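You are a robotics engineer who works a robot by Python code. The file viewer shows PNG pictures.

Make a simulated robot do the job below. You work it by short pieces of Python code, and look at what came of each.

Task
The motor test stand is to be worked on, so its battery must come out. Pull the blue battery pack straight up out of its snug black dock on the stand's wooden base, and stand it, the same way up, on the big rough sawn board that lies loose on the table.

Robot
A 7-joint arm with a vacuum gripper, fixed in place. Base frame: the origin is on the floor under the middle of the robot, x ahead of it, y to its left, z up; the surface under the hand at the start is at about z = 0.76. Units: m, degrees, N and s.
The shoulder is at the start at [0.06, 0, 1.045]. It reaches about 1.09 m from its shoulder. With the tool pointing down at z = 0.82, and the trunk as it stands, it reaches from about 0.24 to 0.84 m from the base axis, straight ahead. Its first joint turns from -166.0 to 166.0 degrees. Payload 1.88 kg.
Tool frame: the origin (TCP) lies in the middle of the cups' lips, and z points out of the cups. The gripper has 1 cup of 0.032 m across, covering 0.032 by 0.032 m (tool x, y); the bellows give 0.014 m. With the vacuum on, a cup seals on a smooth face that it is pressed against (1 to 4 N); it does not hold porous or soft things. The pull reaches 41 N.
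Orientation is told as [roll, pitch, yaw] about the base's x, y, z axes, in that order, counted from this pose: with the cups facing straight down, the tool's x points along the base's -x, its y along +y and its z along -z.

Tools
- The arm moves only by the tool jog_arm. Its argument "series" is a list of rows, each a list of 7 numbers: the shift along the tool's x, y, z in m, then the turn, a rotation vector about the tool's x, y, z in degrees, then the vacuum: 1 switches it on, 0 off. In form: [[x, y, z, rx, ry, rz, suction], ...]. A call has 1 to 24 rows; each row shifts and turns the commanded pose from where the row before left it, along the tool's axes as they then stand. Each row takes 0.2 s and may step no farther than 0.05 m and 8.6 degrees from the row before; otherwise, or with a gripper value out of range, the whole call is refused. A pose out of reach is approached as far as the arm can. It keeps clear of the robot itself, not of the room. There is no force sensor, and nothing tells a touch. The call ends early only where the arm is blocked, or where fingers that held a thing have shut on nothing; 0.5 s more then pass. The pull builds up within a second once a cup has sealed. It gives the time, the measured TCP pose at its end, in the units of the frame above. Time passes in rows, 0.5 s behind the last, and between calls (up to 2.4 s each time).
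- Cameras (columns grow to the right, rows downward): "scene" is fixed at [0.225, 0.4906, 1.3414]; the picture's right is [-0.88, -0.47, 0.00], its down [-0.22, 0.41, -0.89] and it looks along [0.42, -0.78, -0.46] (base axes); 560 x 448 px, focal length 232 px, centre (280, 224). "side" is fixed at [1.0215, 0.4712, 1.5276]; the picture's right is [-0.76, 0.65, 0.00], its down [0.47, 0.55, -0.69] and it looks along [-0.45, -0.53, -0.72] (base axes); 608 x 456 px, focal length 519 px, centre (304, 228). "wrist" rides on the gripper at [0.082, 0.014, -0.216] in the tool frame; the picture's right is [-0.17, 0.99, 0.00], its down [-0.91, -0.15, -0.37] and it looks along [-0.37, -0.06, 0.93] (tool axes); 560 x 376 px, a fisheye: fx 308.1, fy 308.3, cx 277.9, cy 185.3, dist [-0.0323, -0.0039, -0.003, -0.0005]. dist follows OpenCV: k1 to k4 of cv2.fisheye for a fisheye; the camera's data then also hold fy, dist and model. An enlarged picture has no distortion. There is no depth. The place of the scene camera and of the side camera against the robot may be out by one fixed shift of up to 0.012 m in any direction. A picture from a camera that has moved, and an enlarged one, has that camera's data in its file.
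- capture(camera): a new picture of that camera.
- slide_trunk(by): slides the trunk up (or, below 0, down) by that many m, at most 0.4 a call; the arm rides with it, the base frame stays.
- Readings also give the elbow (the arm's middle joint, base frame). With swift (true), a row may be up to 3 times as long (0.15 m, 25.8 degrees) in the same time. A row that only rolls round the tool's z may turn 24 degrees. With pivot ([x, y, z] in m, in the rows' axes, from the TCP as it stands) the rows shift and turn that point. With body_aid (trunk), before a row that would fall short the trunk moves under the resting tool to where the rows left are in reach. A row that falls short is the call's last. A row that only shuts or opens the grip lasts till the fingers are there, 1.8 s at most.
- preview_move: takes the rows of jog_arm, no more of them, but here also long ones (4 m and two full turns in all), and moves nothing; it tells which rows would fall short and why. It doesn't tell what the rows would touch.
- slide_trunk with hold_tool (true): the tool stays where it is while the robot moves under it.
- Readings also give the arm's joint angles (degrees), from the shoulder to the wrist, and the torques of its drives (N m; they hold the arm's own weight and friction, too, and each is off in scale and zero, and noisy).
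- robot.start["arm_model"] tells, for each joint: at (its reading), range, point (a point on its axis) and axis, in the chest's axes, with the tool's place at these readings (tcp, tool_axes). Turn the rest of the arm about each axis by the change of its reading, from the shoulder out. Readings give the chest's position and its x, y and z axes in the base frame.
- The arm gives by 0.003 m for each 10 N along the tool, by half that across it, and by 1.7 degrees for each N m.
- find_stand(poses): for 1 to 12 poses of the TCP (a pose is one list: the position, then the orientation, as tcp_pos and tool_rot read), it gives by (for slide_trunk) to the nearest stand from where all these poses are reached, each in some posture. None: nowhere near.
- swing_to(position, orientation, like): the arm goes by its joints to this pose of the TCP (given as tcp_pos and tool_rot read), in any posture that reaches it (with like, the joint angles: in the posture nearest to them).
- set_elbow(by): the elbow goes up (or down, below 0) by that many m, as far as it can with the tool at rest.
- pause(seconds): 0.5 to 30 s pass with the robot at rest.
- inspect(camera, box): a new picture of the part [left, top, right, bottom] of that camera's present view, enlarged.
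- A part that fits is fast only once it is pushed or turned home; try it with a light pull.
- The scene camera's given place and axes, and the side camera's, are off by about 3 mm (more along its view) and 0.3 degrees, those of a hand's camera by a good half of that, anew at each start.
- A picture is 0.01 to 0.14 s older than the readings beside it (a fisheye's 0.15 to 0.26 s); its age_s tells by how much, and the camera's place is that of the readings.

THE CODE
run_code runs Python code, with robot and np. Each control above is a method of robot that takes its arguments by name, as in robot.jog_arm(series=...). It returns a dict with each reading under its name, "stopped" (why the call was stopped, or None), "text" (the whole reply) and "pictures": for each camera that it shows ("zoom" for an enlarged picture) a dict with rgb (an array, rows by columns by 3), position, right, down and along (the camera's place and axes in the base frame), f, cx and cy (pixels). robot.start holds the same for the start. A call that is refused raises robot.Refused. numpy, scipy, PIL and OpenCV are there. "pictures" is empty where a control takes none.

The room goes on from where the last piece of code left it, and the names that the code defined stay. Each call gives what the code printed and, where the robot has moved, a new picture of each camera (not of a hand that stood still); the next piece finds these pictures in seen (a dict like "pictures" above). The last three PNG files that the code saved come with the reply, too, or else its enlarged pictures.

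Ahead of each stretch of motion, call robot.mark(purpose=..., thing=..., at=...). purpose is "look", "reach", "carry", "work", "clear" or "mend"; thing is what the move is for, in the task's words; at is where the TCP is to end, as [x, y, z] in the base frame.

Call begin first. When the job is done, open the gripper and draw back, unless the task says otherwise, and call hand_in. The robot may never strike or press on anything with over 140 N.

Request:
begin()

```text
The code runs in /workdir/runs/start0.
time: 0.0
tcp_pos: [0.4651, -0.2391, 0.9953]
tool_rot: [0.0, 0.0, 0.1]
joint angles: [30.6, -1.0, 21.4, 92.6, -22.4, 79.0, -53.0]
joint torques: [1.89, -10.68, -15.72, -6.95, -0.07, 0.04, -0.06]
elbow: [0.1491, -0.0531, 1.4161]
trunk travel left (down, up): [-0.488, 0.102]
chest position: [0.0005, -0.0001, 1.044]
chest axes: [[1.0, -0.0002, -0.0002], [0.0002, 1.0, 0.0], [0.0002, 0.0, 1.0]]
at 0 s; pictures: scene, wrist, side
```

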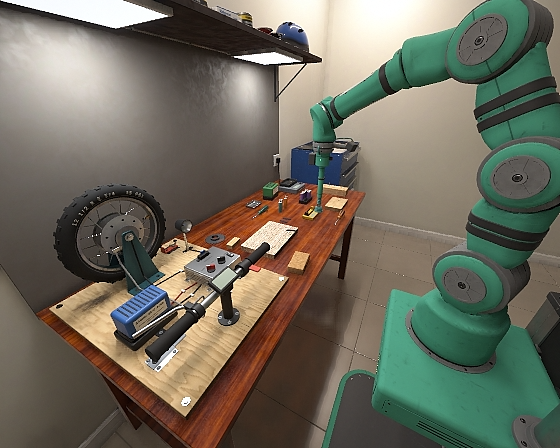

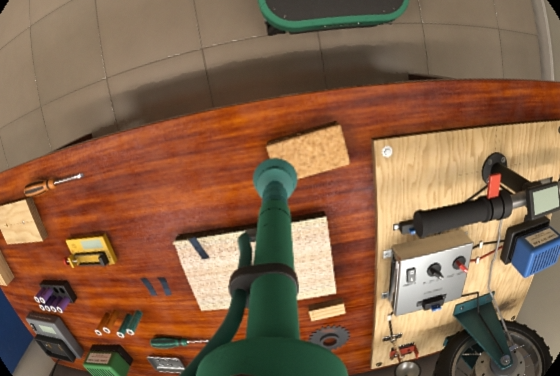

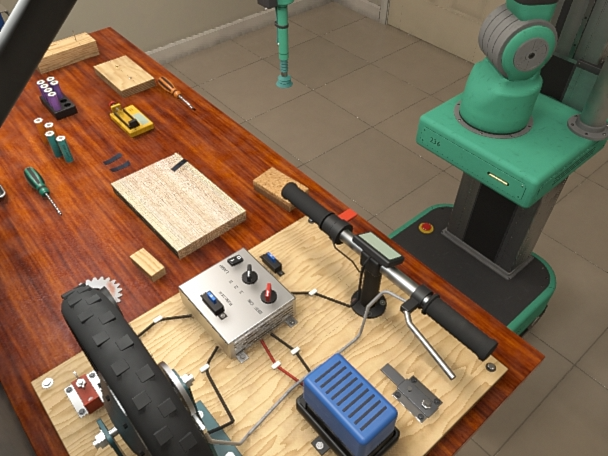

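```python
print(robot.start['text'])
print(robot.start['arm_model'])
for k,p in robot.start['pictures'].items():
    print(k,{a:b for a,b in p.items() if a!='rgb'})
a=robot.inspect(camera='side',box=[280,330,430,456])
b=robot.inspect(camera='scene',box=[95,270,195,360])
c=robot.inspect(camera='wrist',box=[460,190,560,300])
```

```text
time: 0.0
tcp_pos: [0.4651, -0.2391, 0.9953]
tool_rot: [0.0, 0.0, 0.1]
joint angles: [30.6, -1.0, 21.4, 92.6, -22.4, 79.0, -53.0]
joint torques: [1.89, -10.68, -15.72, -6.95, -0.07, 0.04, -0.06]
elbow: [0.1491, -0.0531, 1.4161]
trunk travel left (down, up): [-0.488, 0.102]
chest position: [0.0005, -0.0001, 1.044]
chest axes: [[1.0, -0.0002, -0.0002], [0.0002, 1.0, 0.0], [0.0002, 0.0, 1.0]]
{'at': [30.58, -0.95, 21.44, 92.62, -22.41, 79.05, -52.98], 'range': [[-164.0, 164.0], [-84.0, 118.0], [-26.0, 95.0], [2.0, 147.0], [-164.0, 164.0], [-164.0, 164.0], [-172.0, 172.0]], 'point': [[0.0598, 0.0, -0.1724], [0.0597, 0.0, 0.0006], [0.0569, 0.0017, 0.1988], [0.1484, -0.0525, 0.3708], [0.2587, -0.1176, 0.3591], [0.4647, -0.2393, 0.2571], [0.4647, -0.2393, 0.1871]], 'axis': [[0.0002, 0.0, -1.0], [0.5088, 0.8609, 0.0001], [0.5088, 0.8609, 0.0001], [0.5088, 0.8609, 0.0001], [0.7919, -0.468, -0.3922], [0.692, 0.521, -0.4997], [0.0006, 0.0001, -1.0]], 'slides': [False, False, False, False, False, False, False], 'tcp': [0.4649, -0.2393, -0.0489], 'tool_axes': [[-1.0, 0.0006, -0.0006], [0.0006, 1.0, 0.0001], [0.0006, 0.0001, -1.0]]}
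scene {'position': array([0.225 , 0.4906, 1.3414]), 'right': array([-0.8833, -0.4689,  0.    ]), 'down': array([-0.2175,  0.4098, -0.8859]), 'along': array([ 0.4153, -0.7825, -0.4639]), 'f': 231.6, 'cx': 280.0, 'cy': 224.0, 'age_s': 0.025}
wrist {'position': array([ 0.3837, -0.2258,  1.2107]), 'right': array([1.655e-01, 9.862e-01, 4.000e-04]), 'down': array([ 0.9146, -0.1537,  0.374 ]), 'along': array([ 0.3689, -0.0615, -0.9274]), 'f': 308.1, 'cx': 277.9, 'cy': 185.3, 'fy': 308.3, 'dist': array([-0.0323, -0.0039, -0.003 , -0.0005]), 'model': 'fisheye', 'age_s': 0.252}
side {'position': array([1.0215, 0.4712, 1.5276]), 'right': array([-0.7603,  0.6496,  0.    ]), 'down': array([ 0.4696,  0.5496, -0.6909]), 'along': array([-0.4488, -0.5253, -0.7229]), 'f': 518.6, 'cx': 304.0, 'cy': 228.0, 'age_s': 0.033}
at 0 s; pictures: 002_zoom.png, 003_zoom.png, 004_zoom.png
```

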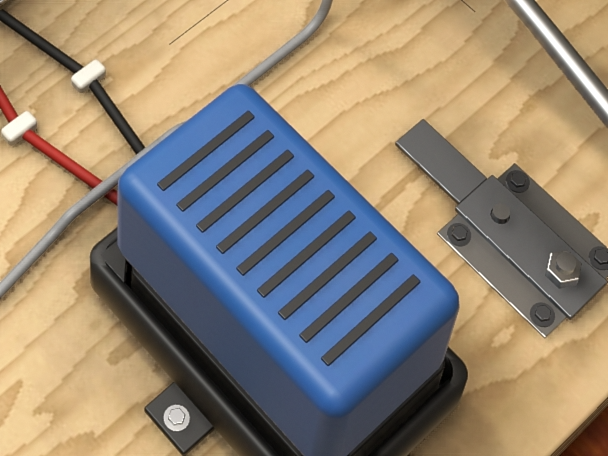

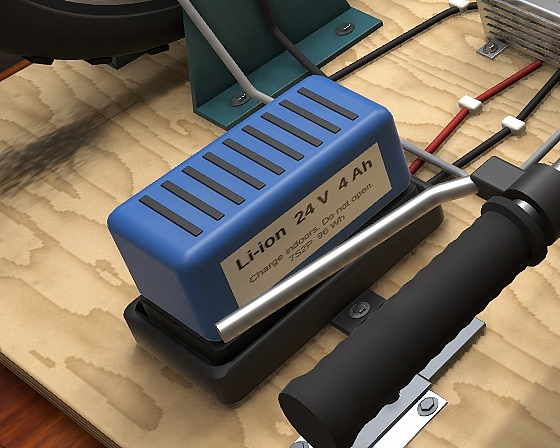

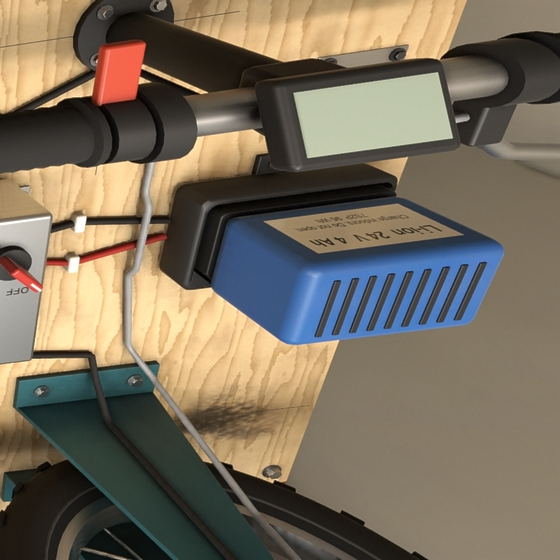

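```python
Z={}
Z['side_b']=a['pictures']['zoom'];Z['scene_b']=b['pictures']['zoom'];Z['wrist_b']=c['pictures']['zoom']
for k,p in Z.items():
    print(k,{a:b for a,b in p.items() if a!='rgb'},p['rgb'].shape)
Z['side_c']=robot.inspect(camera='side',box=[300,345,400,440])['pictures']['zoom']
Z['scene_c']=robot.inspect(camera='scene',box=[108,282,172,338])['pictures']['zoom']
Z['wrist_c']=robot.inspect(camera='wrist',box=[500,215,560,280])['pictures']['zoom']
```

```text
side_b {'position': array([1.0215, 0.4712, 1.5276]), 'right': array([-0.7603,  0.6496,  0.    ]), 'down': array([ 0.4696,  0.5496, -0.6909]), 'along': array([-0.4488, -0.5253, -0.7229]), 'f': 1876.8, 'cx': 119.4, 'cy': -369.1, 'age_s': 0.033} (456, 608, 3)
scene_b {'position': array([0.225 , 0.4906, 1.3414]), 'right': array([-0.8833, -0.4689,  0.    ]), 'down': array([-0.2175,  0.4098, -0.8859]), 'along': array([ 0.4153, -0.7825, -0.4639]), 'f': 1153.0, 'cx': 952.0, 'cy': -229.0, 'age_s': 0.025} (448, 560, 3)
wrist_b {'position': array([ 0.3837, -0.2258,  1.2107]), 'right': array([1.655e-01, 9.862e-01, 4.000e-04]), 'down': array([ 0.9146, -0.1537,  0.374 ]), 'along': array([ 0.3689, -0.0615, -0.9274]), 'f': 642.8, 'cx': -438.5, 'cy': 71.4, 'age_s': 0.252} (560, 560, 3)
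at 0 s; pictures: 005_zoom.png, 006_zoom.png, 007_zoom.png
```

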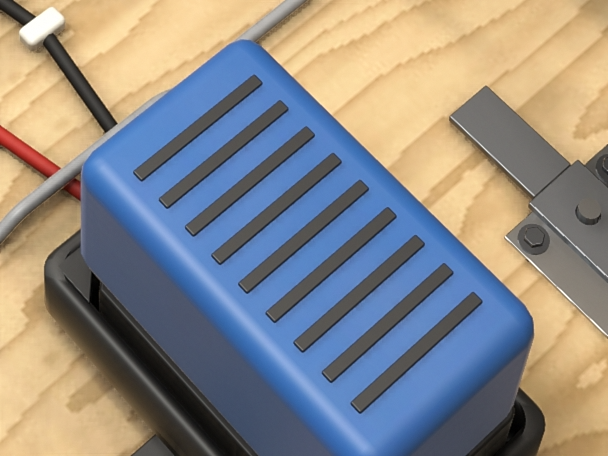

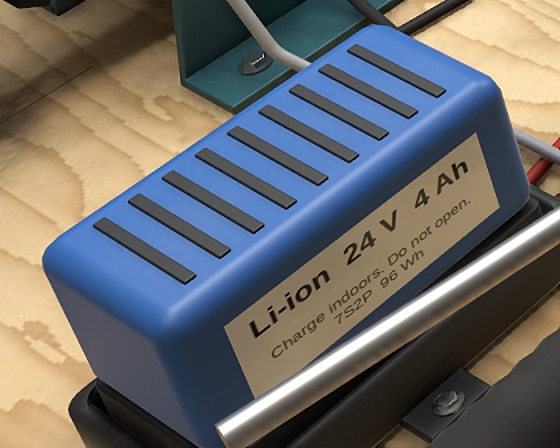

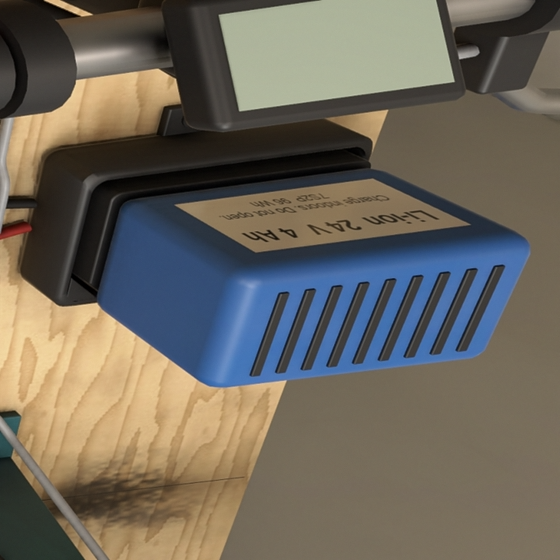

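```python
Z['side_d']=robot.inspect(camera='side',box=[90,130,290,280])['pictures']['zoom']
Z['scene_d']=robot.inspect(camera='scene',box=[220,195,330,283])['pictures']['zoom']
Z['scene_e']=robot.inspect(camera='scene',box=[40,180,300,420])['pictures']['zoom']
```

```text
at 0 s; pictures: 008_zoom.png, 009_zoom.png, 010_zoom.png
```

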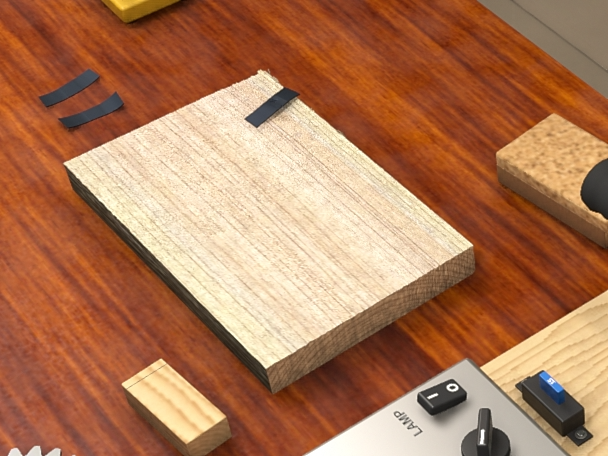

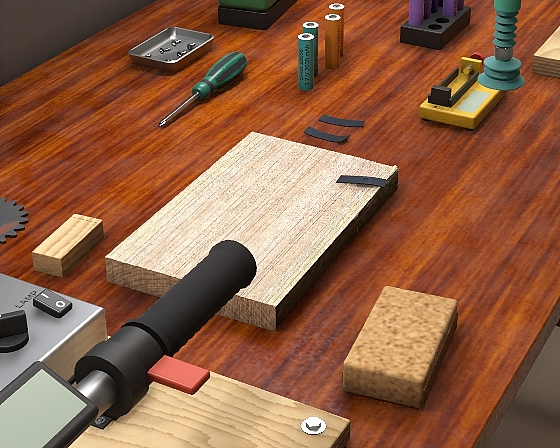

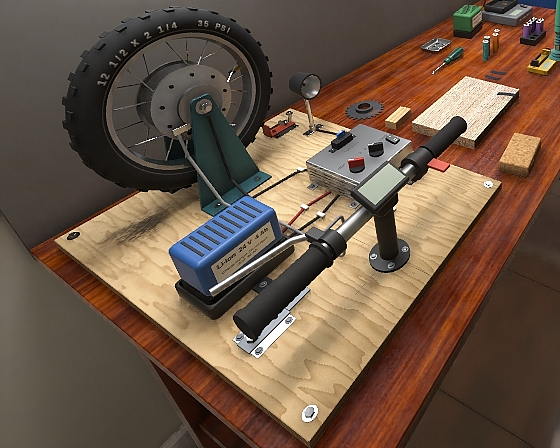

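```python
import cv2
from PIL import Image, ImageDraw
from scipy.spatial.transform import Rotation as Rot
P0=robot.start['pictures']
def ray(p,uv):
    u,v=uv
    if p.get('model')=='fisheye':
        K=np.array([[p['f'],0,p['cx']],[0,p['fy'],p['cy']],[0,0,1]])
        x,y=cv2.fisheye.undistortPoints(np.array([[[u,v]]],float),K,np.array(p['dist']))[0,0]
    else:
        x=(u-p['cx'])/p['f'];y=(v-p['cy'])/p['f']
    d=x*np.array(p['right'])+y*np.array(p['down'])+np.array(p['along'])
    return np.array(p['position']),d/np.linalg.norm(d)
def proj(p,X):
    X=np.atleast_2d(X)-p['position']
    c=np.stack([X@p['right'],X@p['down'],X@p['along']],1)
    if p.get('model')=='fisheye':
        K=np.array([[p['f'],0,p['cx']],[0,p['fy'],p['cy']],[0,0,1]])
        return cv2.fisheye.projectPoints(c[None],np.zeros(3),np.zeros(3),K,np.array(p['dist']))[0][0]
    return np.stack([p['f']*c[:,0]/c[:,2]+p['cx'],p['f']*c[:,1]/c[:,2]+p['cy']],1)
def tri(*obs):
    A=np.zeros((3,3));B=np.zeros(3);rs=[]
    for p,uv in obs:
        o,d=ray(p,uv);M=np.eye(3)-np.outer(d,d);A+=M;B+=M@o;rs.append((o,M))
    X=np.linalg.solve(A,B)
    return X,[round(float(np.linalg.norm(M@(X-o))),4) for o,M in rs]
def onz(p,uv,z):
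    o,d=ray(p,uv);return o+d*(z-o[2])/d[2]
np.set_printoptions(precision=4,suppress=True)
S,C,W=Z['side_c'],Z['scene_c'],Z['wrist_c']
ribs={'-y,-x':((257,78),(441,93),(283,293)),'-y,+x':((138,176),(352,47),(256,375)),'+y,-x':((478,295),(189,278),(499,266)),'+y,+x':((357,407),(99,221),(463,350))}
for k,(s,c_,w) in ribs.items():
    print(k,tri((S,s),(C,c_)),tri((S,s),(C,c_),(W,w)))
S,C=Z['side_d'],Z['scene_d']
for s,c_,w in [((265,70),(397,167),(174,240)),((65,163),(254,132),(201,310)),((268,368),(106,257),(336,295)),((474,246),(276,305),(328,216))]:
    print(tri((S,s),(C,c_)),tri((S,s),(C,c_),(P0['wrist'],w)))
print(tri((S,(274,393)),(C,(108,284))),tri((S,(475,271)),(C,(276,331))))
print(proj(P0['side'],robot.start['tcp_pos']),proj(P0['scene'],robot.start['tcp_pos']))
Z['side_t']=robot.inspect(camera='side',box=[244,40,324,100])['pictures']['zoom']
Z['scene_t']=robot.inspect(camera='scene',box=[285,165,355,221])['pictures']['zoom']
print(proj(Z['side_t'],robot.start['tcp_pos']),proj(Z['scene_t'],robot.start['tcp_pos']))
```

```text
-y,-x (array([0.7437, 0.2236, 0.8719]), [0.0008, 0.0008]) (array([0.7443, 0.2241, 0.8735]), [0.001, 0.0017, 0.0016])
-y,+x (array([0.7907, 0.2241, 0.8724]), [0.0011, 0.0011]) (array([0.7912, 0.2245, 0.8739]), [0.0013, 0.0017, 0.0015])
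+y,-x (array([0.7434, 0.3121, 0.8726]), [0.0001, 0.0001]) (array([0.7442, 0.3122, 0.8739]), [0.0004, 0.0014, 0.0015])
+y,+x (array([0.7905, 0.3123, 0.8727]), [0.0004, 0.0004]) (array([0.7911, 0.3125, 0.8741]), [0.0006, 0.0014, 0.0015])
(array([ 0.6236, -0.4479,  0.7834]), [0.0045, 0.0045]) (array([ 0.6235, -0.4465,  0.7839]), [0.0042, 0.0048, 0.0007])
(array([ 0.7873, -0.4499,  0.782 ]), [0.0047, 0.0047]) (array([ 0.7879, -0.4479,  0.7842]), [0.0051, 0.0047, 0.0022])
(array([ 0.7797, -0.1837,  0.7834]), [0.0035, 0.0035]) (array([ 0.7814, -0.1827,  0.7865]), [0.0048, 0.004, 0.0047])
(array([ 0.6157, -0.19  ,  0.7826]), [0.0043, 0.0043]) (array([ 0.616 , -0.1865,  0.7856]), [0.0042, 0.0052, 0.0018])
(array([ 0.7798, -0.1844,  0.7565]), [0.0021, 0.0021]) (array([ 0.6162, -0.1913,  0.7567]), [0.0034, 0.0034])
[[284.2469  81.8846]] [[316.2409 211.5619]]
[[305.8751 318.3114]] [[249.9742 372.4792]]
at 0 s; pictures: 011_zoom.png, 012_zoom.png
```

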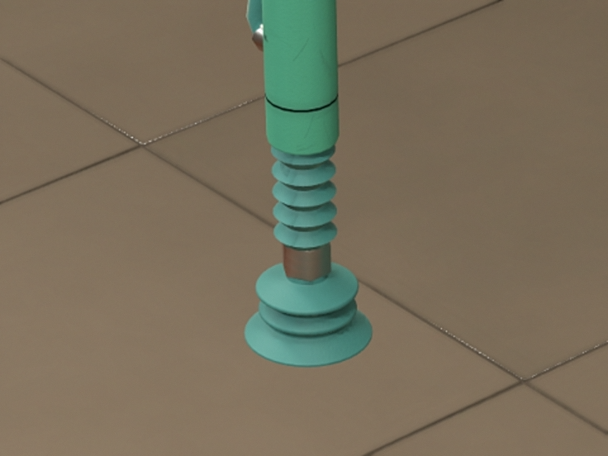

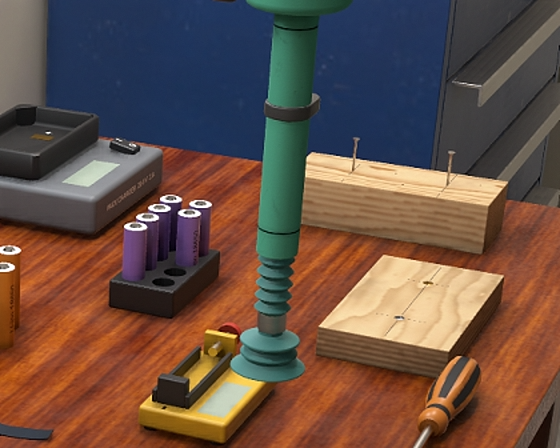

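```python
print(tri((Z['side_t'],(308.5,332)),(Z['scene_t'],(268,366))))
Z['side_e']=robot.inspect(camera='side',box=[160,230,460,456])['pictures']['zoom']
Z['scene_f']=robot.inspect(camera='scene',box=[100,220,250,340])['pictures']['zoom']
Z['wrist_e']=robot.inspect(camera='wrist',box=[370,190,560,376])['pictures']['zoom']
```

```text
(array([ 0.4605, -0.2449,  0.9925]), [0.0047, 0.0047])
at 0 s; pictures: 013_zoom.png, 014_zoom.png, 015_zoom.png
```

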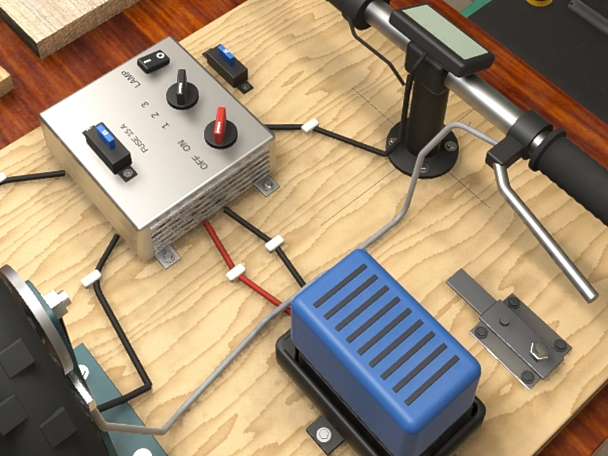

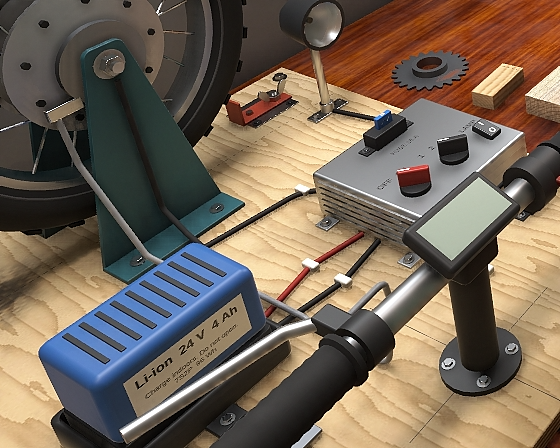

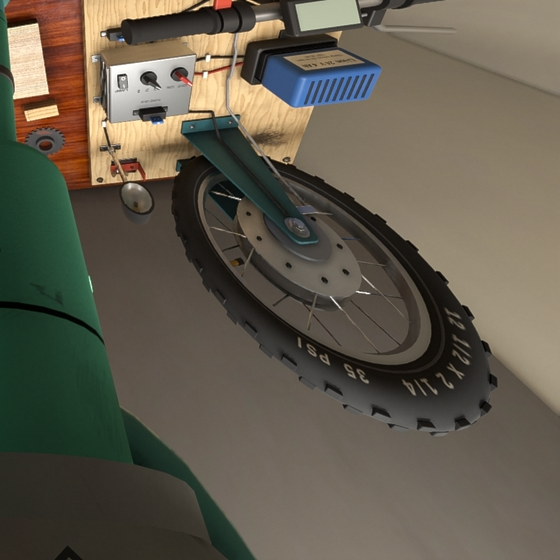

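```python
from scipy.optimize import least_squares
pts={}
for k,(s,c_,w) in ribs.items(): pts['rib'+k]=[('side',Z['side_c'],s),('scene',Z['scene_c'],c_),('wrist',Z['wrist_c'],w)]
for i,(s,c_,w) in enumerate([((265,70),(397,167),(174,240)),((65,163),(254,132),(201,310)),((268,368),(106,257),(336,295)),((474,246),(276,305),(328,216))]):
    pts['bd%d'%i]=[('side',Z['side_d'],s),('scene',Z['scene_d'],c_),('wrist',P0['wrist'],w)]
pts['clipR']=[('side',Z['side_b'],(19,125)),('scene',Z['scene_b'],(470,103)),('wrist',Z['wrist_b'],(74,263))]
pts['clipB']=[('side',Z['side_b'],(88,73)),('scene',Z['scene_b'],(513,123)),('wrist',Z['wrist_b'],(81,222))]
pts['lever']=[('side',Z['side_e'],(594,298)),('scene',Z['scene_f'],(124,436))]
pts['redknob']=[('side',Z['side_e'],(221,120)),('scene',Z['scene_f'],(413,169))]
pts['fuse']=[('side',Z['side_e'],(105,131)),('scene',Z['scene_f'],(383,115))]
pts['cable']=[('side',Z['side_e'],(163,431)),('scene',Z['scene_f'],(143,250))]
pts['cabletop']=[('side',Z['side_e'],(452,126)),('scene',Z['scene_f'],(384,284))]
pts['disp']=[('side',Z['side_e'],(464,61)),('scene',Z['scene_f'],(416,231))]
pts['tab0']=[('side',Z['side_d'],(274,393)),('scene',Z['scene_d'],(108,284))]
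pts['tab1']=[('side',Z['side_d'],(475,271)),('scene',Z['scene_d'],(276,331))]
known=[('side',Z['side_t'],(308.5,332),np.array(robot.start['tcp_pos'])),('scene',Z['scene_t'],(268,366),np.array(robot.start['tcp_pos']))]
cams=['side','scene','wrist']
def adj(name,p,x):
    i=cams.index(name);q=dict(p)
    t=x[3+6*i:6+6*i]+(x[:3] if name!='wrist' else 0);R=Rot.from_rotvec(x[6+6*i:9+6*i]).as_matrix()
    q['position']=p['position']+t
    for k in('right','down','along'):q[k]=R@p[k]
    return q
def bundle():
    names=list(pts)
    X0=np.concatenate([np.zeros(21)]+[tri(*[(p,uv) for n,p,uv in pts[k]])[0] for k in names])
    def res(x):
        r=[x[:3]/0.007]
        for i,n in enumerate(cams):
            s=0.6 if n=='wrist' else 1
            r+=[x[3+6*i:6+6*i]/(0.003*s),x[6+6*i:9+6*i]/np.radians(0.3*s)]
        for j,k in enumerate(names):
            for n,p,uv in pts[k]: r.append((proj(adj(n,p,x),x[21+3*j:24+3*j])[0]-uv)/1.5)
        for n,p,uv,X in known: r.append((proj(adj(n,p,x),X)[0]-uv)/2.5)
        return np.concatenate(r)
    s=least_squares(res,X0,x_scale=0.003)
    print('cost',s.cost,s.x[:21])
    out={k:s.x[21+3*j:24+3*j] for j,k in enumerate(names)}
    for k in out:print(k,out[k])
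    return s.x,out
xc,G=bundle()
bc=np.mean([G[k] for k in G if k.startswith('rib')],0);print('bat',bc)
bd=np.mean([G[k] for k in G if k.startswith('bd')],0);print('board',bd)
for h in (0.99,1.01,1.03):
    print(h,robot.find_stand(poses=[[bc[0],bc[1],0.865,0,0,0],[bc[0],bc[1],h,0,0,0],[bd[0],bd[1],0.87,0,0,0]])['text'])
```

```text
cost 10.145734357772083 [ 0.0069  0.002   0.0003 -0.      0.0017  0.0024 -0.0024  0.0041 -0.0018
  0.0013 -0.0013 -0.0024  0.0026 -0.0001 -0.0015  0.0009  0.0005 -0.0004
  0.0008 -0.0002  0.001 ]
rib-y,-x [0.7466 0.2263 0.8739]
rib-y,+x [0.7937 0.2267 0.8741]
rib+y,-x [0.7465 0.3145 0.8743]
rib+y,+x [0.7935 0.3146 0.8745]
bd0 [ 0.6263 -0.4436  0.7855]
bd1 [ 0.7903 -0.4458  0.7839]
bd2 [ 0.7829 -0.18    0.7857]
bd3 [ 0.6188 -0.1848  0.786 ]
clipR [0.7894 0.1304 0.784 ]
clipB [0.7496 0.1304 0.7842]
lever [0.66   0.3513 0.8992]
redknob [0.7351 0.0461 0.8505]
fuse [ 0.8149 -0.0003  0.8569]
cable [0.91   0.2021 0.8059]
cabletop [0.6222 0.1894 0.8897]
disp [0.5995 0.1733 0.9345]
tab0 [ 0.7826 -0.1807  0.7591]
tab1 [ 0.6194 -0.1861  0.7604]
bat [0.7701 0.2705 0.8742]
board [ 0.7046 -0.3136  0.7853]
0.99 by: None
1.01 by: None
1.03 by: None
at 0 s; pictures: scene, wrist, side
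```

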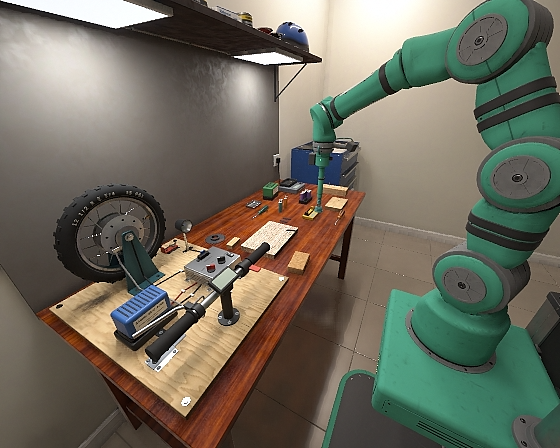

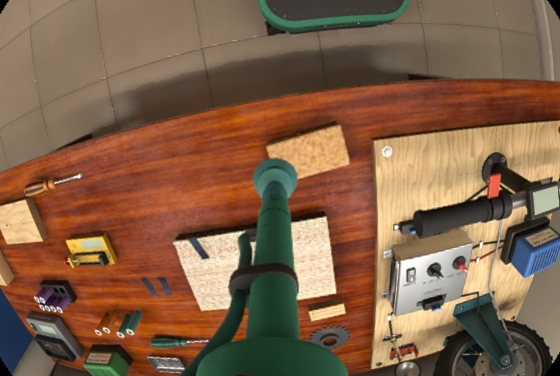

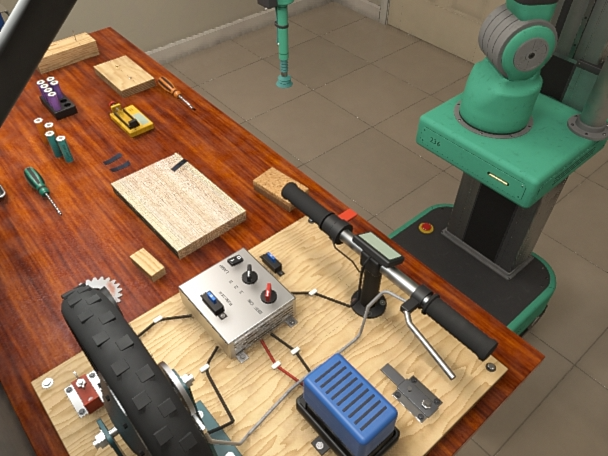

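```python
for h in (0.86,0.875,0.90,0.92,0.94,0.96,0.98):
    print(h,robot.find_stand(poses=[[bc[0],bc[1],h,0,0,0]])['text'])
print('board',robot.find_stand(poses=[[bd[0],bd[1],0.87,0,0,0]])['text'])
R0=np.diag([-1.,1,-1])
def Rof(rpy): return Rot.from_euler('xyz',rpy,degrees=True).as_matrix()@R0
st=robot.start
def rows_from(p,R,poses,vac):
    rows=[];p=np.array(p,float)
    for i,(q,Q) in enumerate(poses):
        v=vac[i] if hasattr(vac,'__len__') else vac
        rows.append([*map(float,R.T@(np.array(q)-p)),*map(float,Rot.from_matrix(R.T@Q).as_rotvec(degrees=True)),v]);p=np.array(q,float);R=Q
    return rows
r=robot.preview_move(series=rows_from(st['tcp_pos'],Rof(st['tool_rot']),[([0.70,0.15,0.99],R0),([bc[0],bc[1],0.92],R0),([bc[0],bc[1],0.865],R0)],0))
print(r['text'])
am=robot.start['arm_model']
def fk(q,chest=np.array([0.0005,-0.0001,1.044])):
    R=np.eye(3);t=np.zeros(3);P=[]
    for i in range(7):
        a=np.array(am['axis'][i]);a/=np.linalg.norm(a);p=np.array(am['point'][i])
        P.append(R@p+t+chest)
        Ri=Rot.from_rotvec(a*np.radians(q[i]-am['at'][i])).as_matrix()
        t=R@(p-Ri@p)+t;R=R@Ri
    return R@np.array(am['tcp'])+t+chest,R@np.array(am['tool_axes']).T,np.array(P)
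print(fk(st['joint angles'] if 'joint angles' in st else am['at']))
print(st.keys())
```

```text
0.86 by: None
0.875 by: None
0.9 by: None
0.92 by: None
0.94 by: None
0.96 by: None
0.98 by: None
board by: 0.1
every row is in reach
(array([ 0.4658, -0.2399,  0.996 ]), array([[-1.    ,  0.0002,  0.0028],
       [ 0.0002,  1.    , -0.0013],
       [-0.0028, -0.0013, -1.    ]]), array([[ 0.0603, -0.0001,  0.8716],
       [ 0.0602, -0.0001,  1.0446],
       [ 0.0573,  0.0017,  1.2428],
       [ 0.1485, -0.0524,  1.415 ],
       [ 0.2588, -0.1176,  1.4035],
       [ 0.4649, -0.2394,  1.302 ],
       [ 0.4651, -0.2395,  1.232 ]]))
dict_keys(['stopped', 'text', 'time', 'tcp_pos', 'tool_rot', 'joint angles', 'joint torques', 'elbow', 'trunk travel left (down, up)', 'chest position', 'chest axes', 'pictures', 'arm_model'])
at 0 s; pictures: scene, wrist, side
```

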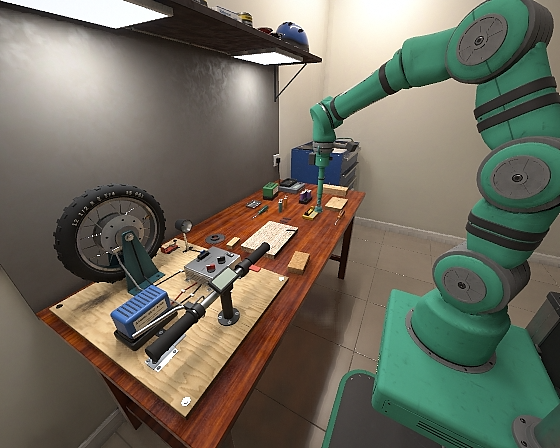

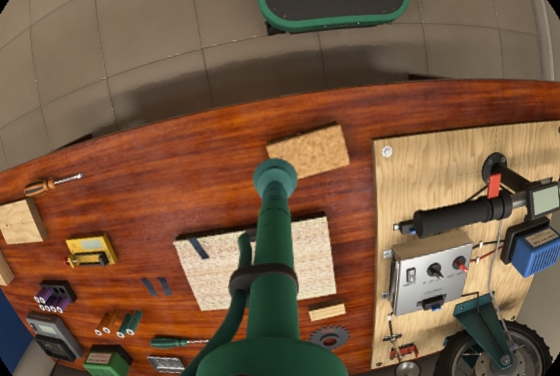

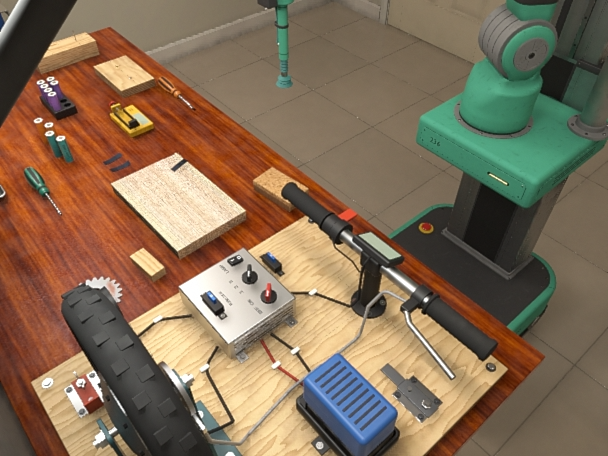

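```python
base=[([0.70,0.15,0.99],R0),([bc[0],bc[1],0.92],R0),([bc[0],bc[1],0.865],R0)]
r=robot.preview_move(series=rows_from(st['tcp_pos'],Rof(st['tool_rot']),base+[([bc[0],bc[1],h],R0) for h in (0.9,0.92,0.94,0.96,0.98,1.0,1.02)],0))
print(r['text'])
r=robot.preview_move(series=rows_from(st['tcp_pos'],Rof(st['tool_rot']),base+[([bc[0],bc[1],0.93],R0),([0.75,0.2,0.99],R0),([0.73,0,1.0],R0),([0.72,-0.2,0.99],R0),([bd[0],bd[1],0.93],R0),([bd[0],bd[1],0.87],R0)],0))
print(r['text'])
rg=np.array(am['range'])
def ik(p,R,q0,cz=1.044):
    def f(q):
        a,B,_=fk(q,np.array([0.0005,-0.0001,cz]))
        return np.r_[(a-p)*1000,Rot.from_matrix(B.T@R).as_rotvec(degrees=True)*3,(q-q0)*0.01]
    s=least_squares(f,q0,bounds=(rg[:,0],rg[:,1]));return s.x,np.linalg.norm(s.fun[:6])
for cz in (1.044,1.144):
  q=np.array(am['at'])
  for p in ([.6,0,1],[.7,.15,.99],[bc[0],bc[1],.92],[bc[0],bc[1],.87],[bc[0],bc[1],.95],[bc[0],bc[1],1.0],[.73,0,1.0],[bd[0],bd[1],.88]):
    q,e=ik(np.array(p),R0,q,cz);print(cz,np.round(p,3),q.round(1),round(e,2))
Z['scene_g']=robot.inspect(camera='scene',box=[0,0,360,200])['pictures']['zoom']
Z['scene_h']=robot.inspect(camera='scene',box=[108,305,160,355])['pictures']['zoom']
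Z['side_h']=robot.inspect(camera='side',box=[320,370,380,415])['pictures']['zoom']
```

```text
would fall short: row 6, 7, 8, 9, 10 (row 6: the arm is stretched; short by 0.005 m and 0.0 degrees; the last pose is in reach with the trunk moved by 0.1 m; with body_aid the robot looks for a place from which the rows are in reach)
every row is in reach
1.044 [0.6 0.  1. ] [ -0.   10.   19.2  80.  -24.3  84.1 -24.3] 0.0
1.044 [0.7  0.15 0.99] [-13.2  33.   10.9  56.6 -28.7  95.3 -15.5] 0.0
1.044 [0.77  0.271 0.92 ] [-20.9  68.3  -5.3  24.9 -36.8 112.5 -15.9] 0.02
1.044 [0.77  0.271 0.87 ] [-20.9  64.    1.6  30.4 -31.3 101.1 -10.4] 0.0
1.044 [0.77  0.271 0.95 ] [-20.9  74.3 -11.2  17.2 -42.7 123.1 -21.8] 1.81
1.044 [0.77  0.271 1.   ] [-20.9  70.7 -11.2  17.2 -44.2 125.6 -23.3] 9.38
1.044 [0.73 0.   1.  ] [ -0.   38.5   3.5  56.  -30.1  98.4 -30.1] 0.01
1.044 [ 0.705 -0.314  0.88 ] [ 25.9  50.2   5.1  50.5 -25.9  88.3 -51.8] 0.0
1.144 [0.6 0.  1. ] [ -0.   11.6  26.1  83.6 -18.9  68.9 -18.9] 0.0
1.144 [0.7  0.15 0.99] [-13.2  33.5  17.5  61.3 -22.8  80.1  -9.6] 0.0
1.144 [0.77  0.271 0.92 ] [-20.9  64.4   3.7  34.1 -27.8  93.1  -6.9] 0.01
1.144 [0.77  0.271 0.87 ] [-20.9  66.    6.3  34.4 -25.5  87.2  -4.6] 0.0
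1.144 [0.77  0.271 0.95 ] [-20.9  64.2   1.7  32.9 -29.7  97.4  -8.8] 0.0
1.144 [0.77  0.271 1.   ] [-20.9  66.2  -3.2  28.9 -34.  106.8 -13.1] 0.0
1.144 [0.73 0.   1.  ] [ -0.   38.2  10.5  61.7 -23.7  82.5 -23.7] 0.0
1.144 [ 0.705 -0.314  0.88 ] [ 25.9  53.6   9.9  52.2 -21.3  76.  -47.3] 0.0
at 0 s; pictures: scene, wrist, side, 032_zoom.png, 033_zoom.png, 034_zoom.png
```

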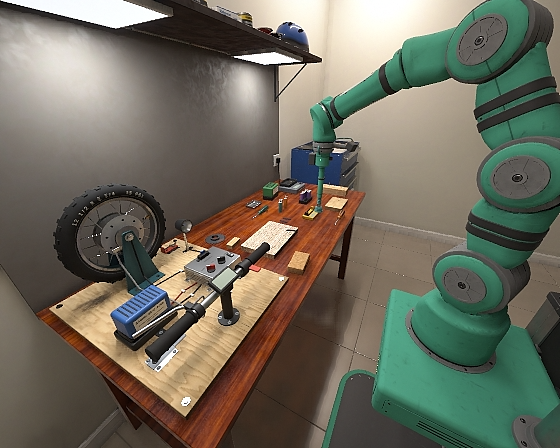

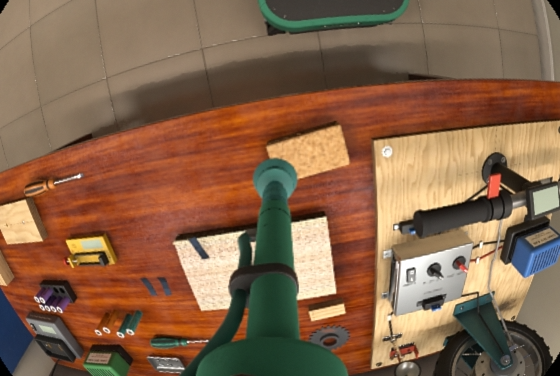

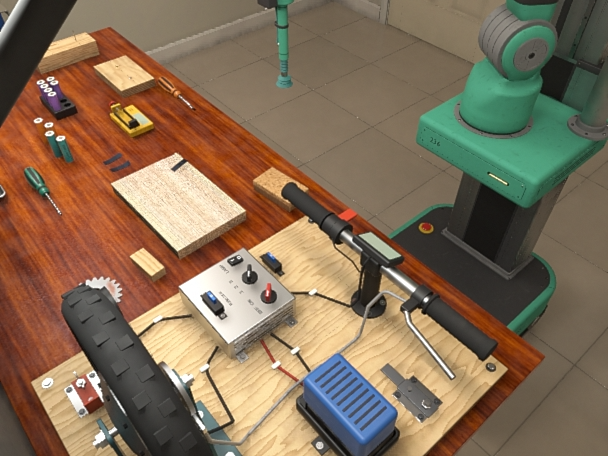

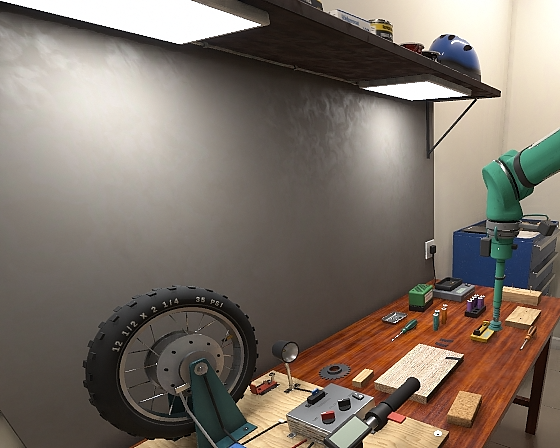

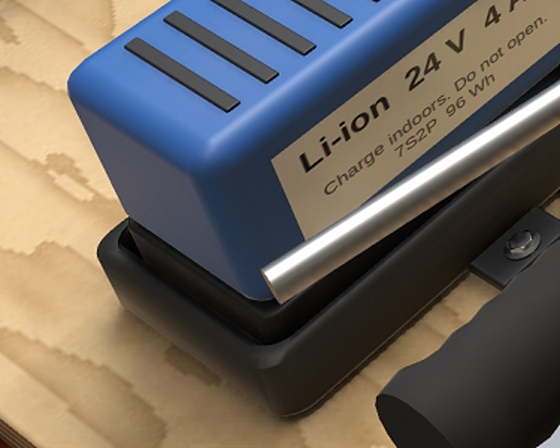

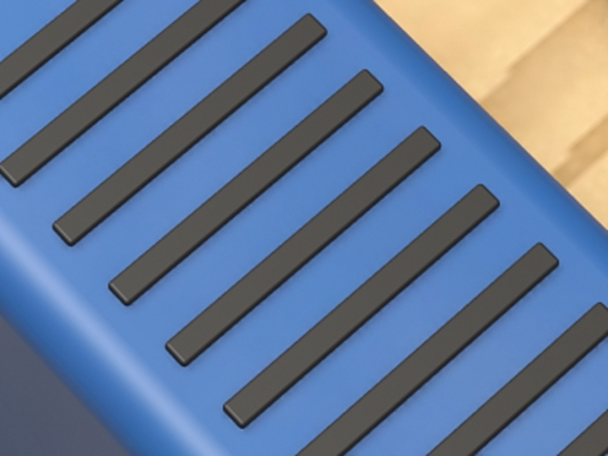

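```python
def onx(p,uv,x):
    o,d=ray(p,uv);return o+d*(x-o[0])/d[0]
g=adj('scene',Z['scene_g'],xc)
print('table back edge',onz(g,(350,325),0.76),onz(adj('scene',P0['scene'],xc),(37,313),0.76))
for xw in (1.1,1.15):
    s=onx(g,(296,68),xw);print('shelf/wall',s,'front',onz(g,(500,96),s[2]),onz(g,(300,15),s[2]),'lamp',onz(g,(268,22),s[2]-0.02))
print('hub',tri((adj('scene',Z['scene_f'],xc),(113,64)),(adj('wrist',Z['wrist_e'],xc),(297,225))))
print('lamp',tri((adj('scene',Z['scene_f'],xc),(323,24)),(adj('wrist',Z['wrist_e'],xc),(136,197))))
print('tyre',tri((g,(200,300)),(adj('wrist',Z['wrist_e'],xc),(363,377))))
h=adj('scene',Z['scene_h'],xc)
print('dock bottom',onz(h,(288,418),0.778))
o,d=ray(h,(266,362));b0=onz(h,(288,418),0.778);t=np.linalg.norm((b0-o)[:2])/np.linalg.norm(d[:2]);print('dock top',o+d*t)
```

```text
table back edge [ 1.1392 -0.4989  0.76  ] [1.1392 0.3957 0.76  ]
shelf/wall [ 1.1    -0.372   1.5484] front [ 0.7881 -1.0787  1.5484] [ 0.7938 -0.0931  1.5484] lamp [ 0.8077 -0.0361  1.5284]
shelf/wall [ 1.15   -0.4218  1.5605] front [ 0.8201 -1.1692  1.5605] [ 0.8262 -0.1268  1.5605] lamp [ 0.8444 -0.0698  1.5405]
hub (array([0.9415, 0.1593, 0.964 ]), [0.0002, 0.0002])
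lamp (array([ 0.9473, -0.0557,  0.8985]), [0.0003, 0.0003])
tyre (array([0.9697, 0.108 , 1.0918]), [0.002, 0.002])
dock bottom [0.733  0.3372 0.778 ]
dock top [0.7328 0.3364 0.802 ]
at 0 s; pictures: none, as the robot has not moved
```

```python
from scipy.interpolate import PchipInterpolator
def path(way,vmax=0.045,n=None):
    way=np.array(way,float);s=np.r_[0,np.cumsum(np.linalg.norm(np.diff(way,axis=0),axis=1))]
    D=PchipInterpolator(s,way)(np.linspace(0,s[-1],600));L=np.r_[0,np.cumsum(np.linalg.norm(np.diff(D,axis=0),axis=1))]
    for m in ([n] if n else range(2,60)):
        k=np.arange(m);w=np.minimum(1,np.minimum(k+1,m-k)/4.0)
        if n or L[-1]*w.max()/w.sum()<=vmax:break
    u=np.cumsum(w)/w.sum()*L[-1]
    return np.stack([np.interp(u,L,D[:,i]) for i in range(3)],1)
pre=[float(bc[0]),float(bc[1]),0.900]
robot.mark(purpose='reach',thing='blue battery pack',at=[float(bc[0]),float(bc[1]),0.868])
st=robot.slide_trunk(by=0.09,hold_tool=True);print(st['text'])
pp=path([st['tcp_pos'],[0.63,0.03,0.99],[0.75,0.237,0.955],pre])
rows=rows_from(st['tcp_pos'],Rof(st['tool_rot']),[(p,R0) for p in pp],0)
pv=robot.preview_move(series=rows)['text'];print(len(rows),pv)
if 'every row' in pv:
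    st=robot.jog_arm(series=rows);print(st['text'])
    Z['w1']=robot.inspect(camera='wrist',box=[180,110,380,260])['pictures']['zoom']
    Z['s1']=robot.inspect(camera='side',box=[290,330,420,440])['pictures']['zoom']
    Z['c1']=robot.inspect(camera='scene',box=[95,265,185,345])['pictures']['zoom']
```

```text
time: 1.9
tcp_pos: [0.4656, -0.2391, 0.9949]
tool_rot: [0.0, 0.1, 0.0]
joint angles: [30.6, 2.4, 25.2, 97.3, -17.5, 64.6, -48.0]
joint torques: [1.66, -11.58, -16.64, -6.23, -0.03, 0.11, -0.1]
elbow: [0.1763, -0.0725, 1.4867]
trunk travel left (down, up): [-0.578, 0.012]
chest position: [0.0002, -0.0003, 1.1322]
chest axes: [[1.0, 0.0, -0.0003], [0.0, 1.0, 0.0], [0.0003, 0.0, 1.0]]
17 every row is in reach
time: 6.4
tcp_pos: [0.7687, 0.2719, 0.901]
tool_rot: [0.0, 0.0, 0.1]
joint angles: [-20.9, 63.4, 5.0, 34.6, -27.3, 91.8, -6.3]
joint torques: [1.34, -22.28, -20.44, -6.98, 0.04, 0.06, 0.01]
elbow: [0.4118, 0.1314, 1.2596]
joints allow a turn about the tool's z of: [180.0, -160.0]
trunk travel left (down, up): [-0.578, 0.012]
chest position: [0.0016, 0.0013, 1.1318]
chest axes: [[1.0, 0.0, -0.0011], [0.0, 1.0, -0.0009], [0.0011, 0.0009, 1.0]]
at 6 s; pictures: scene, wrist, side, 039_zoom.png, 040_zoom.png, 041_zoom.png
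```

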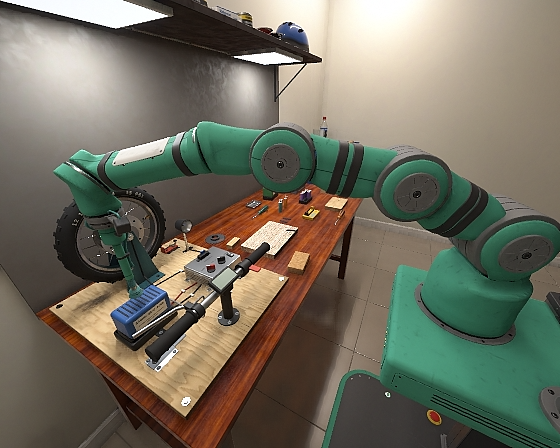

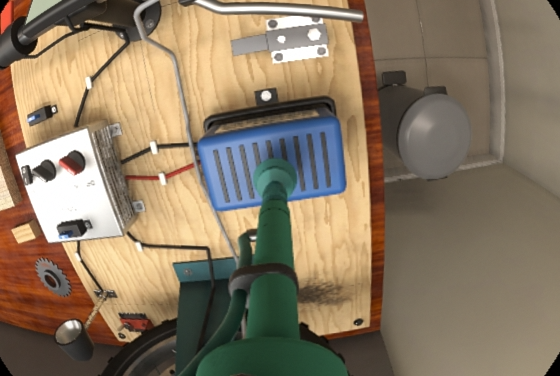

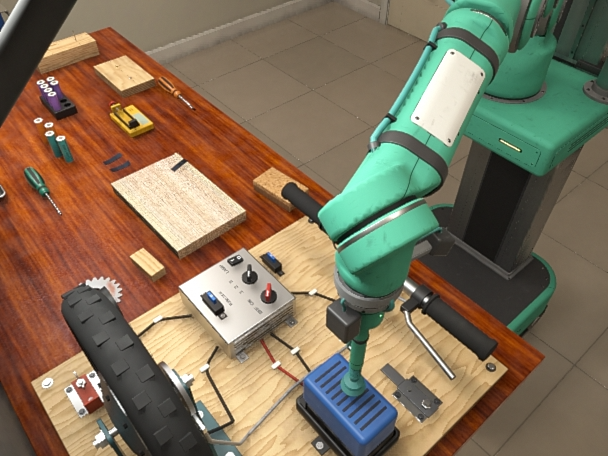

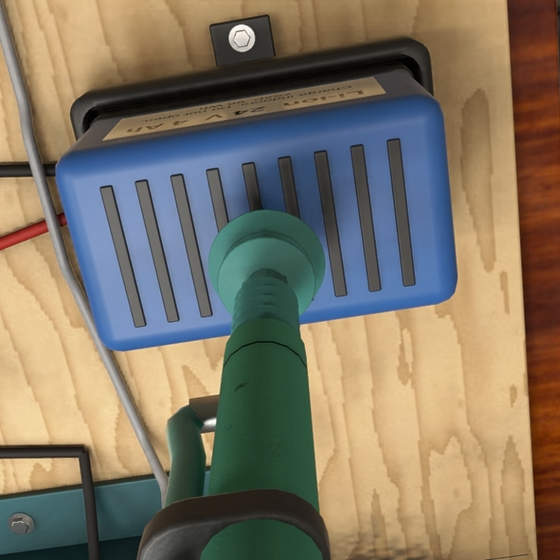

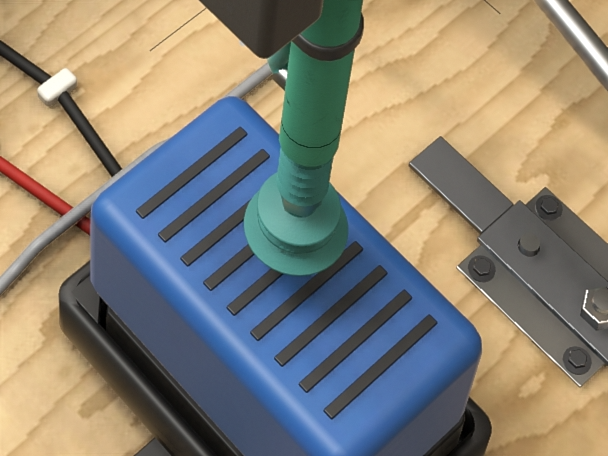

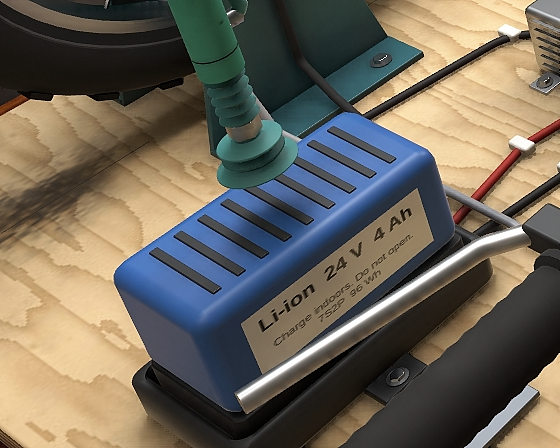

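```python
for k,uv in {'-y,-x':(106,186),'-y,+x':(141,326),'+y,-x':(393,139.5),'+y,+x':(409,285)}.items(): pts['rib'+k].append(('wrist',Z['w1'],uv))
T1=np.array(st['tcp_pos'])
known+= [('side',Z['s1'],(296,225),T1),('scene',Z['c1'],(257,162),T1),('wrist',Z['w1'],(267,263),T1)]
xc,G=bundle()
bc=np.mean([G[k] for k in G if k.startswith('rib')],0);print('bat',bc)
bd=np.mean([G[k] for k in G if k.startswith('bd')],0);print('board',bd)
for n,p,uv,X in known: print(n,uv,proj(adj(n,p,xc),X))
```

```text
cost 12.443273284178076 [ 0.007   0.0012 -0.0006  0.0004  0.0016  0.0024 -0.0023  0.0052 -0.0024
  0.0009 -0.0014 -0.0025  0.002  -0.0001 -0.0007  0.0015  0.0011 -0.002
  0.0008 -0.0004  0.001 ]
rib-y,-x [0.7462 0.2257 0.8732]
rib-y,+x [0.7935 0.226  0.8736]
rib+y,-x [0.7462 0.3138 0.8736]
rib+y,+x [0.7934 0.314  0.8738]
bd0 [ 0.6261 -0.4426  0.7861]
bd1 [ 0.7898 -0.4449  0.7843]
bd2 [ 0.7825 -0.1799  0.7858]
bd3 [ 0.6186 -0.1846  0.7862]
clipR [0.789  0.1299 0.7837]
clipB [0.7492 0.13   0.7839]
lever [0.6596 0.3506 0.8984]
redknob [0.7348 0.0457 0.8502]
fuse [ 0.8146 -0.0006  0.8566]
cable [0.9096 0.2015 0.8053]
cabletop [0.6219 0.1889 0.8892]
disp [0.5992 0.1727 0.934 ]
tab0 [ 0.7821 -0.1806  0.7591]
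tab1 [ 0.6191 -0.186   0.7606]
bat [0.7698 0.2699 0.8735]
board [ 0.7042 -0.313   0.7856]
side (308.5, 332) [[308.1588 331.834 ]]
scene (268, 366) [[266.7725 366.0139]]
side (296, 225) [[296.678  226.5875]]
scene (257, 162) [[258.1535 163.2656]]
wrist (267, 263) [[266.4938 263.5387]]
at 6 s; pictures: none, as the robot has not moved
```

```python
tq_free=np.array(st['joint torques'])
gx,gy=float(bc[0]),float(bc[1])
robot.mark(purpose='reach',thing='blue battery pack',at=[gx,gy,0.866])
zs=[0.890,0.879,0.872,0.868,0.866,0.866,0.866]
st=robot.jog_arm(series=rows_from(st['tcp_pos'],R0,[([gx,gy,z],R0) for z in zs],[0,0,0,1,1,1,1]));print(st['text'])
Z['w2']=robot.inspect(camera='wrist',box=[180,110,380,260])['pictures']['zoom']
Z['s2']=robot.inspect(camera='side',box=[290,330,420,440])['pictures']['zoom']
Z['c2']=robot.inspect(camera='scene',box=[95,265,185,345])['pictures']['zoom']
```

```text
time: 7.9
tcp_pos: [0.7713, 0.268, 0.8681]
tool_rot: [-0.1, 0.1, 0.1]
joint angles: [-20.6, 65.6, 6.0, 34.0, -26.0, 88.7, -5.4]
joint torques: [2.77, -0.56, 6.88, 5.67, -0.42, 1.08, -0.04]
elbow: [0.4153, 0.1317, 1.2404]
joints allow a turn about the tool's z of: [180.0, -160.0]
trunk travel left (down, up): [-0.578, 0.012]
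chest position: [-0.0007, 0.0013, 1.1321]
chest axes: [[1.0, 0.0001, 0.0003], [-0.0001, 1.0, -0.0006], [-0.0003, 0.0006, 1.0]]
at 8 s; pictures: scene, wrist, side, 044_zoom.png, 045_zoom.png, 046_zoom.png
```

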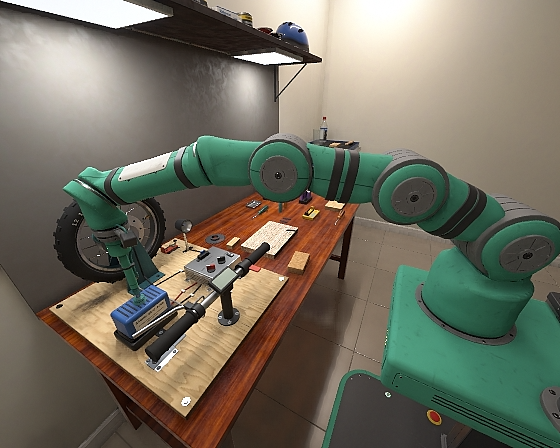

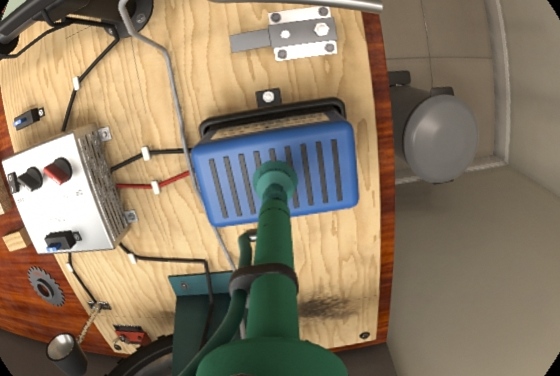

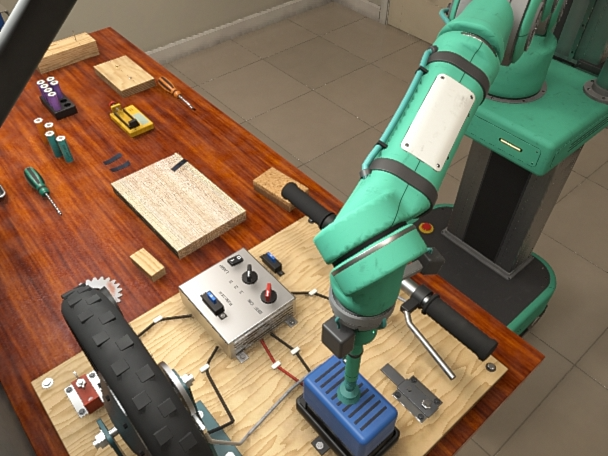

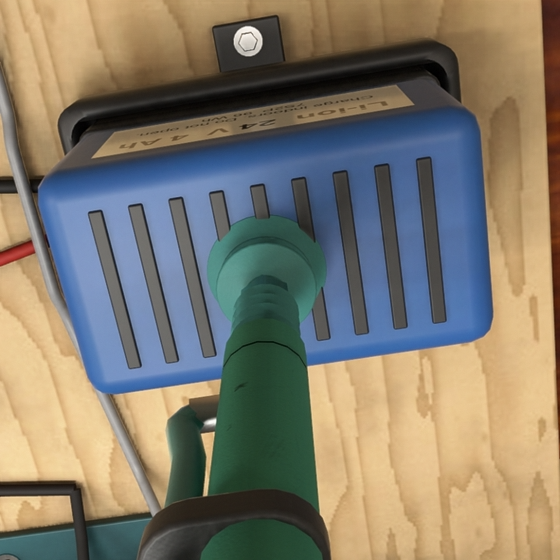

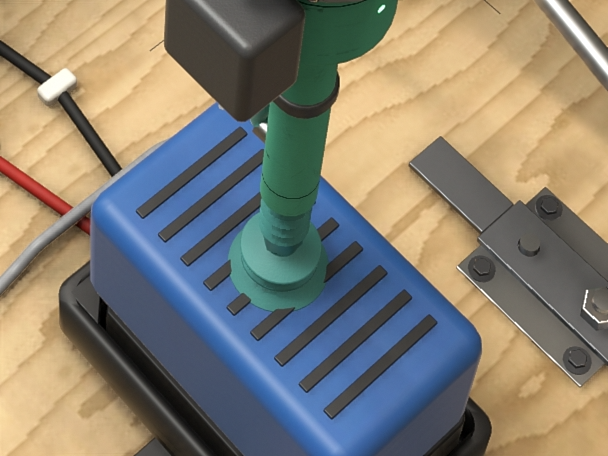

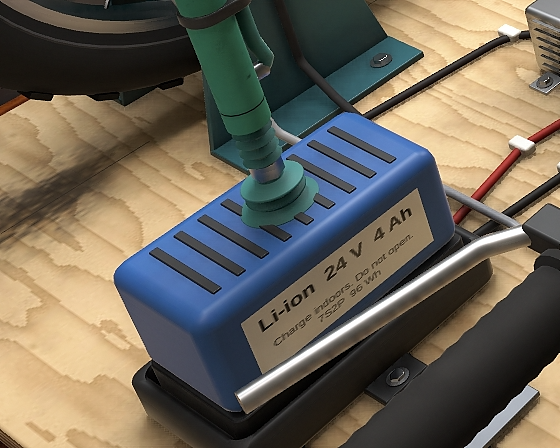

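```python
p=np.array(st['tcp_pos'])
dz=[0.001,0.002,0.002,0.002,0.002,0.002,0.002,0.002,0.002,0.002,0.003,0.003,0.003,0.004,0.004,0.005,0.006,0.007,0.006,0.004]
robot.mark(purpose='work',thing='blue battery pack',at=[float(p[0]),float(p[1]),0.866+sum(dz)])
st=robot.jog_arm(series=[[0,0,-d,0,0,0,1] for d in dz]);print(st['text'])
Z['w3']=robot.inspect(camera='wrist',box=[180,110,380,260])['pictures']['zoom']
Z['s3']=robot.inspect(camera='side',box=[280,310,440,456])['pictures']['zoom']
Z['c3']=robot.inspect(camera='scene',box=[85,255,195,355])['pictures']['zoom']
```

```text
time: 13.0
tcp_pos: [0.771, 0.2679, 0.9308]
tool_rot: [0.0, -0.1, 0.0]
joint angles: [-20.6, 64.0, 2.4, 33.0, -29.2, 96.4, -8.5]
joint torques: [1.58, -4.83, 0.48, 2.71, -0.04, -0.05, -0.03]
elbow: [0.4122, 0.1342, 1.2646]
joints allow a turn about the tool's z of: [180.0, -160.0]
trunk travel left (down, up): [-0.578, 0.012]
chest position: [-0.0004, 0.0012, 1.1321]
chest axes: [[1.0, 0.0, 0.0], [0.0, 1.0, -0.0006], [0.0, 0.0006, 1.0]]
at 13 s; pictures: scene, wrist, side, 049_zoom.png, 050_zoom.png, 051_zoom.png
```

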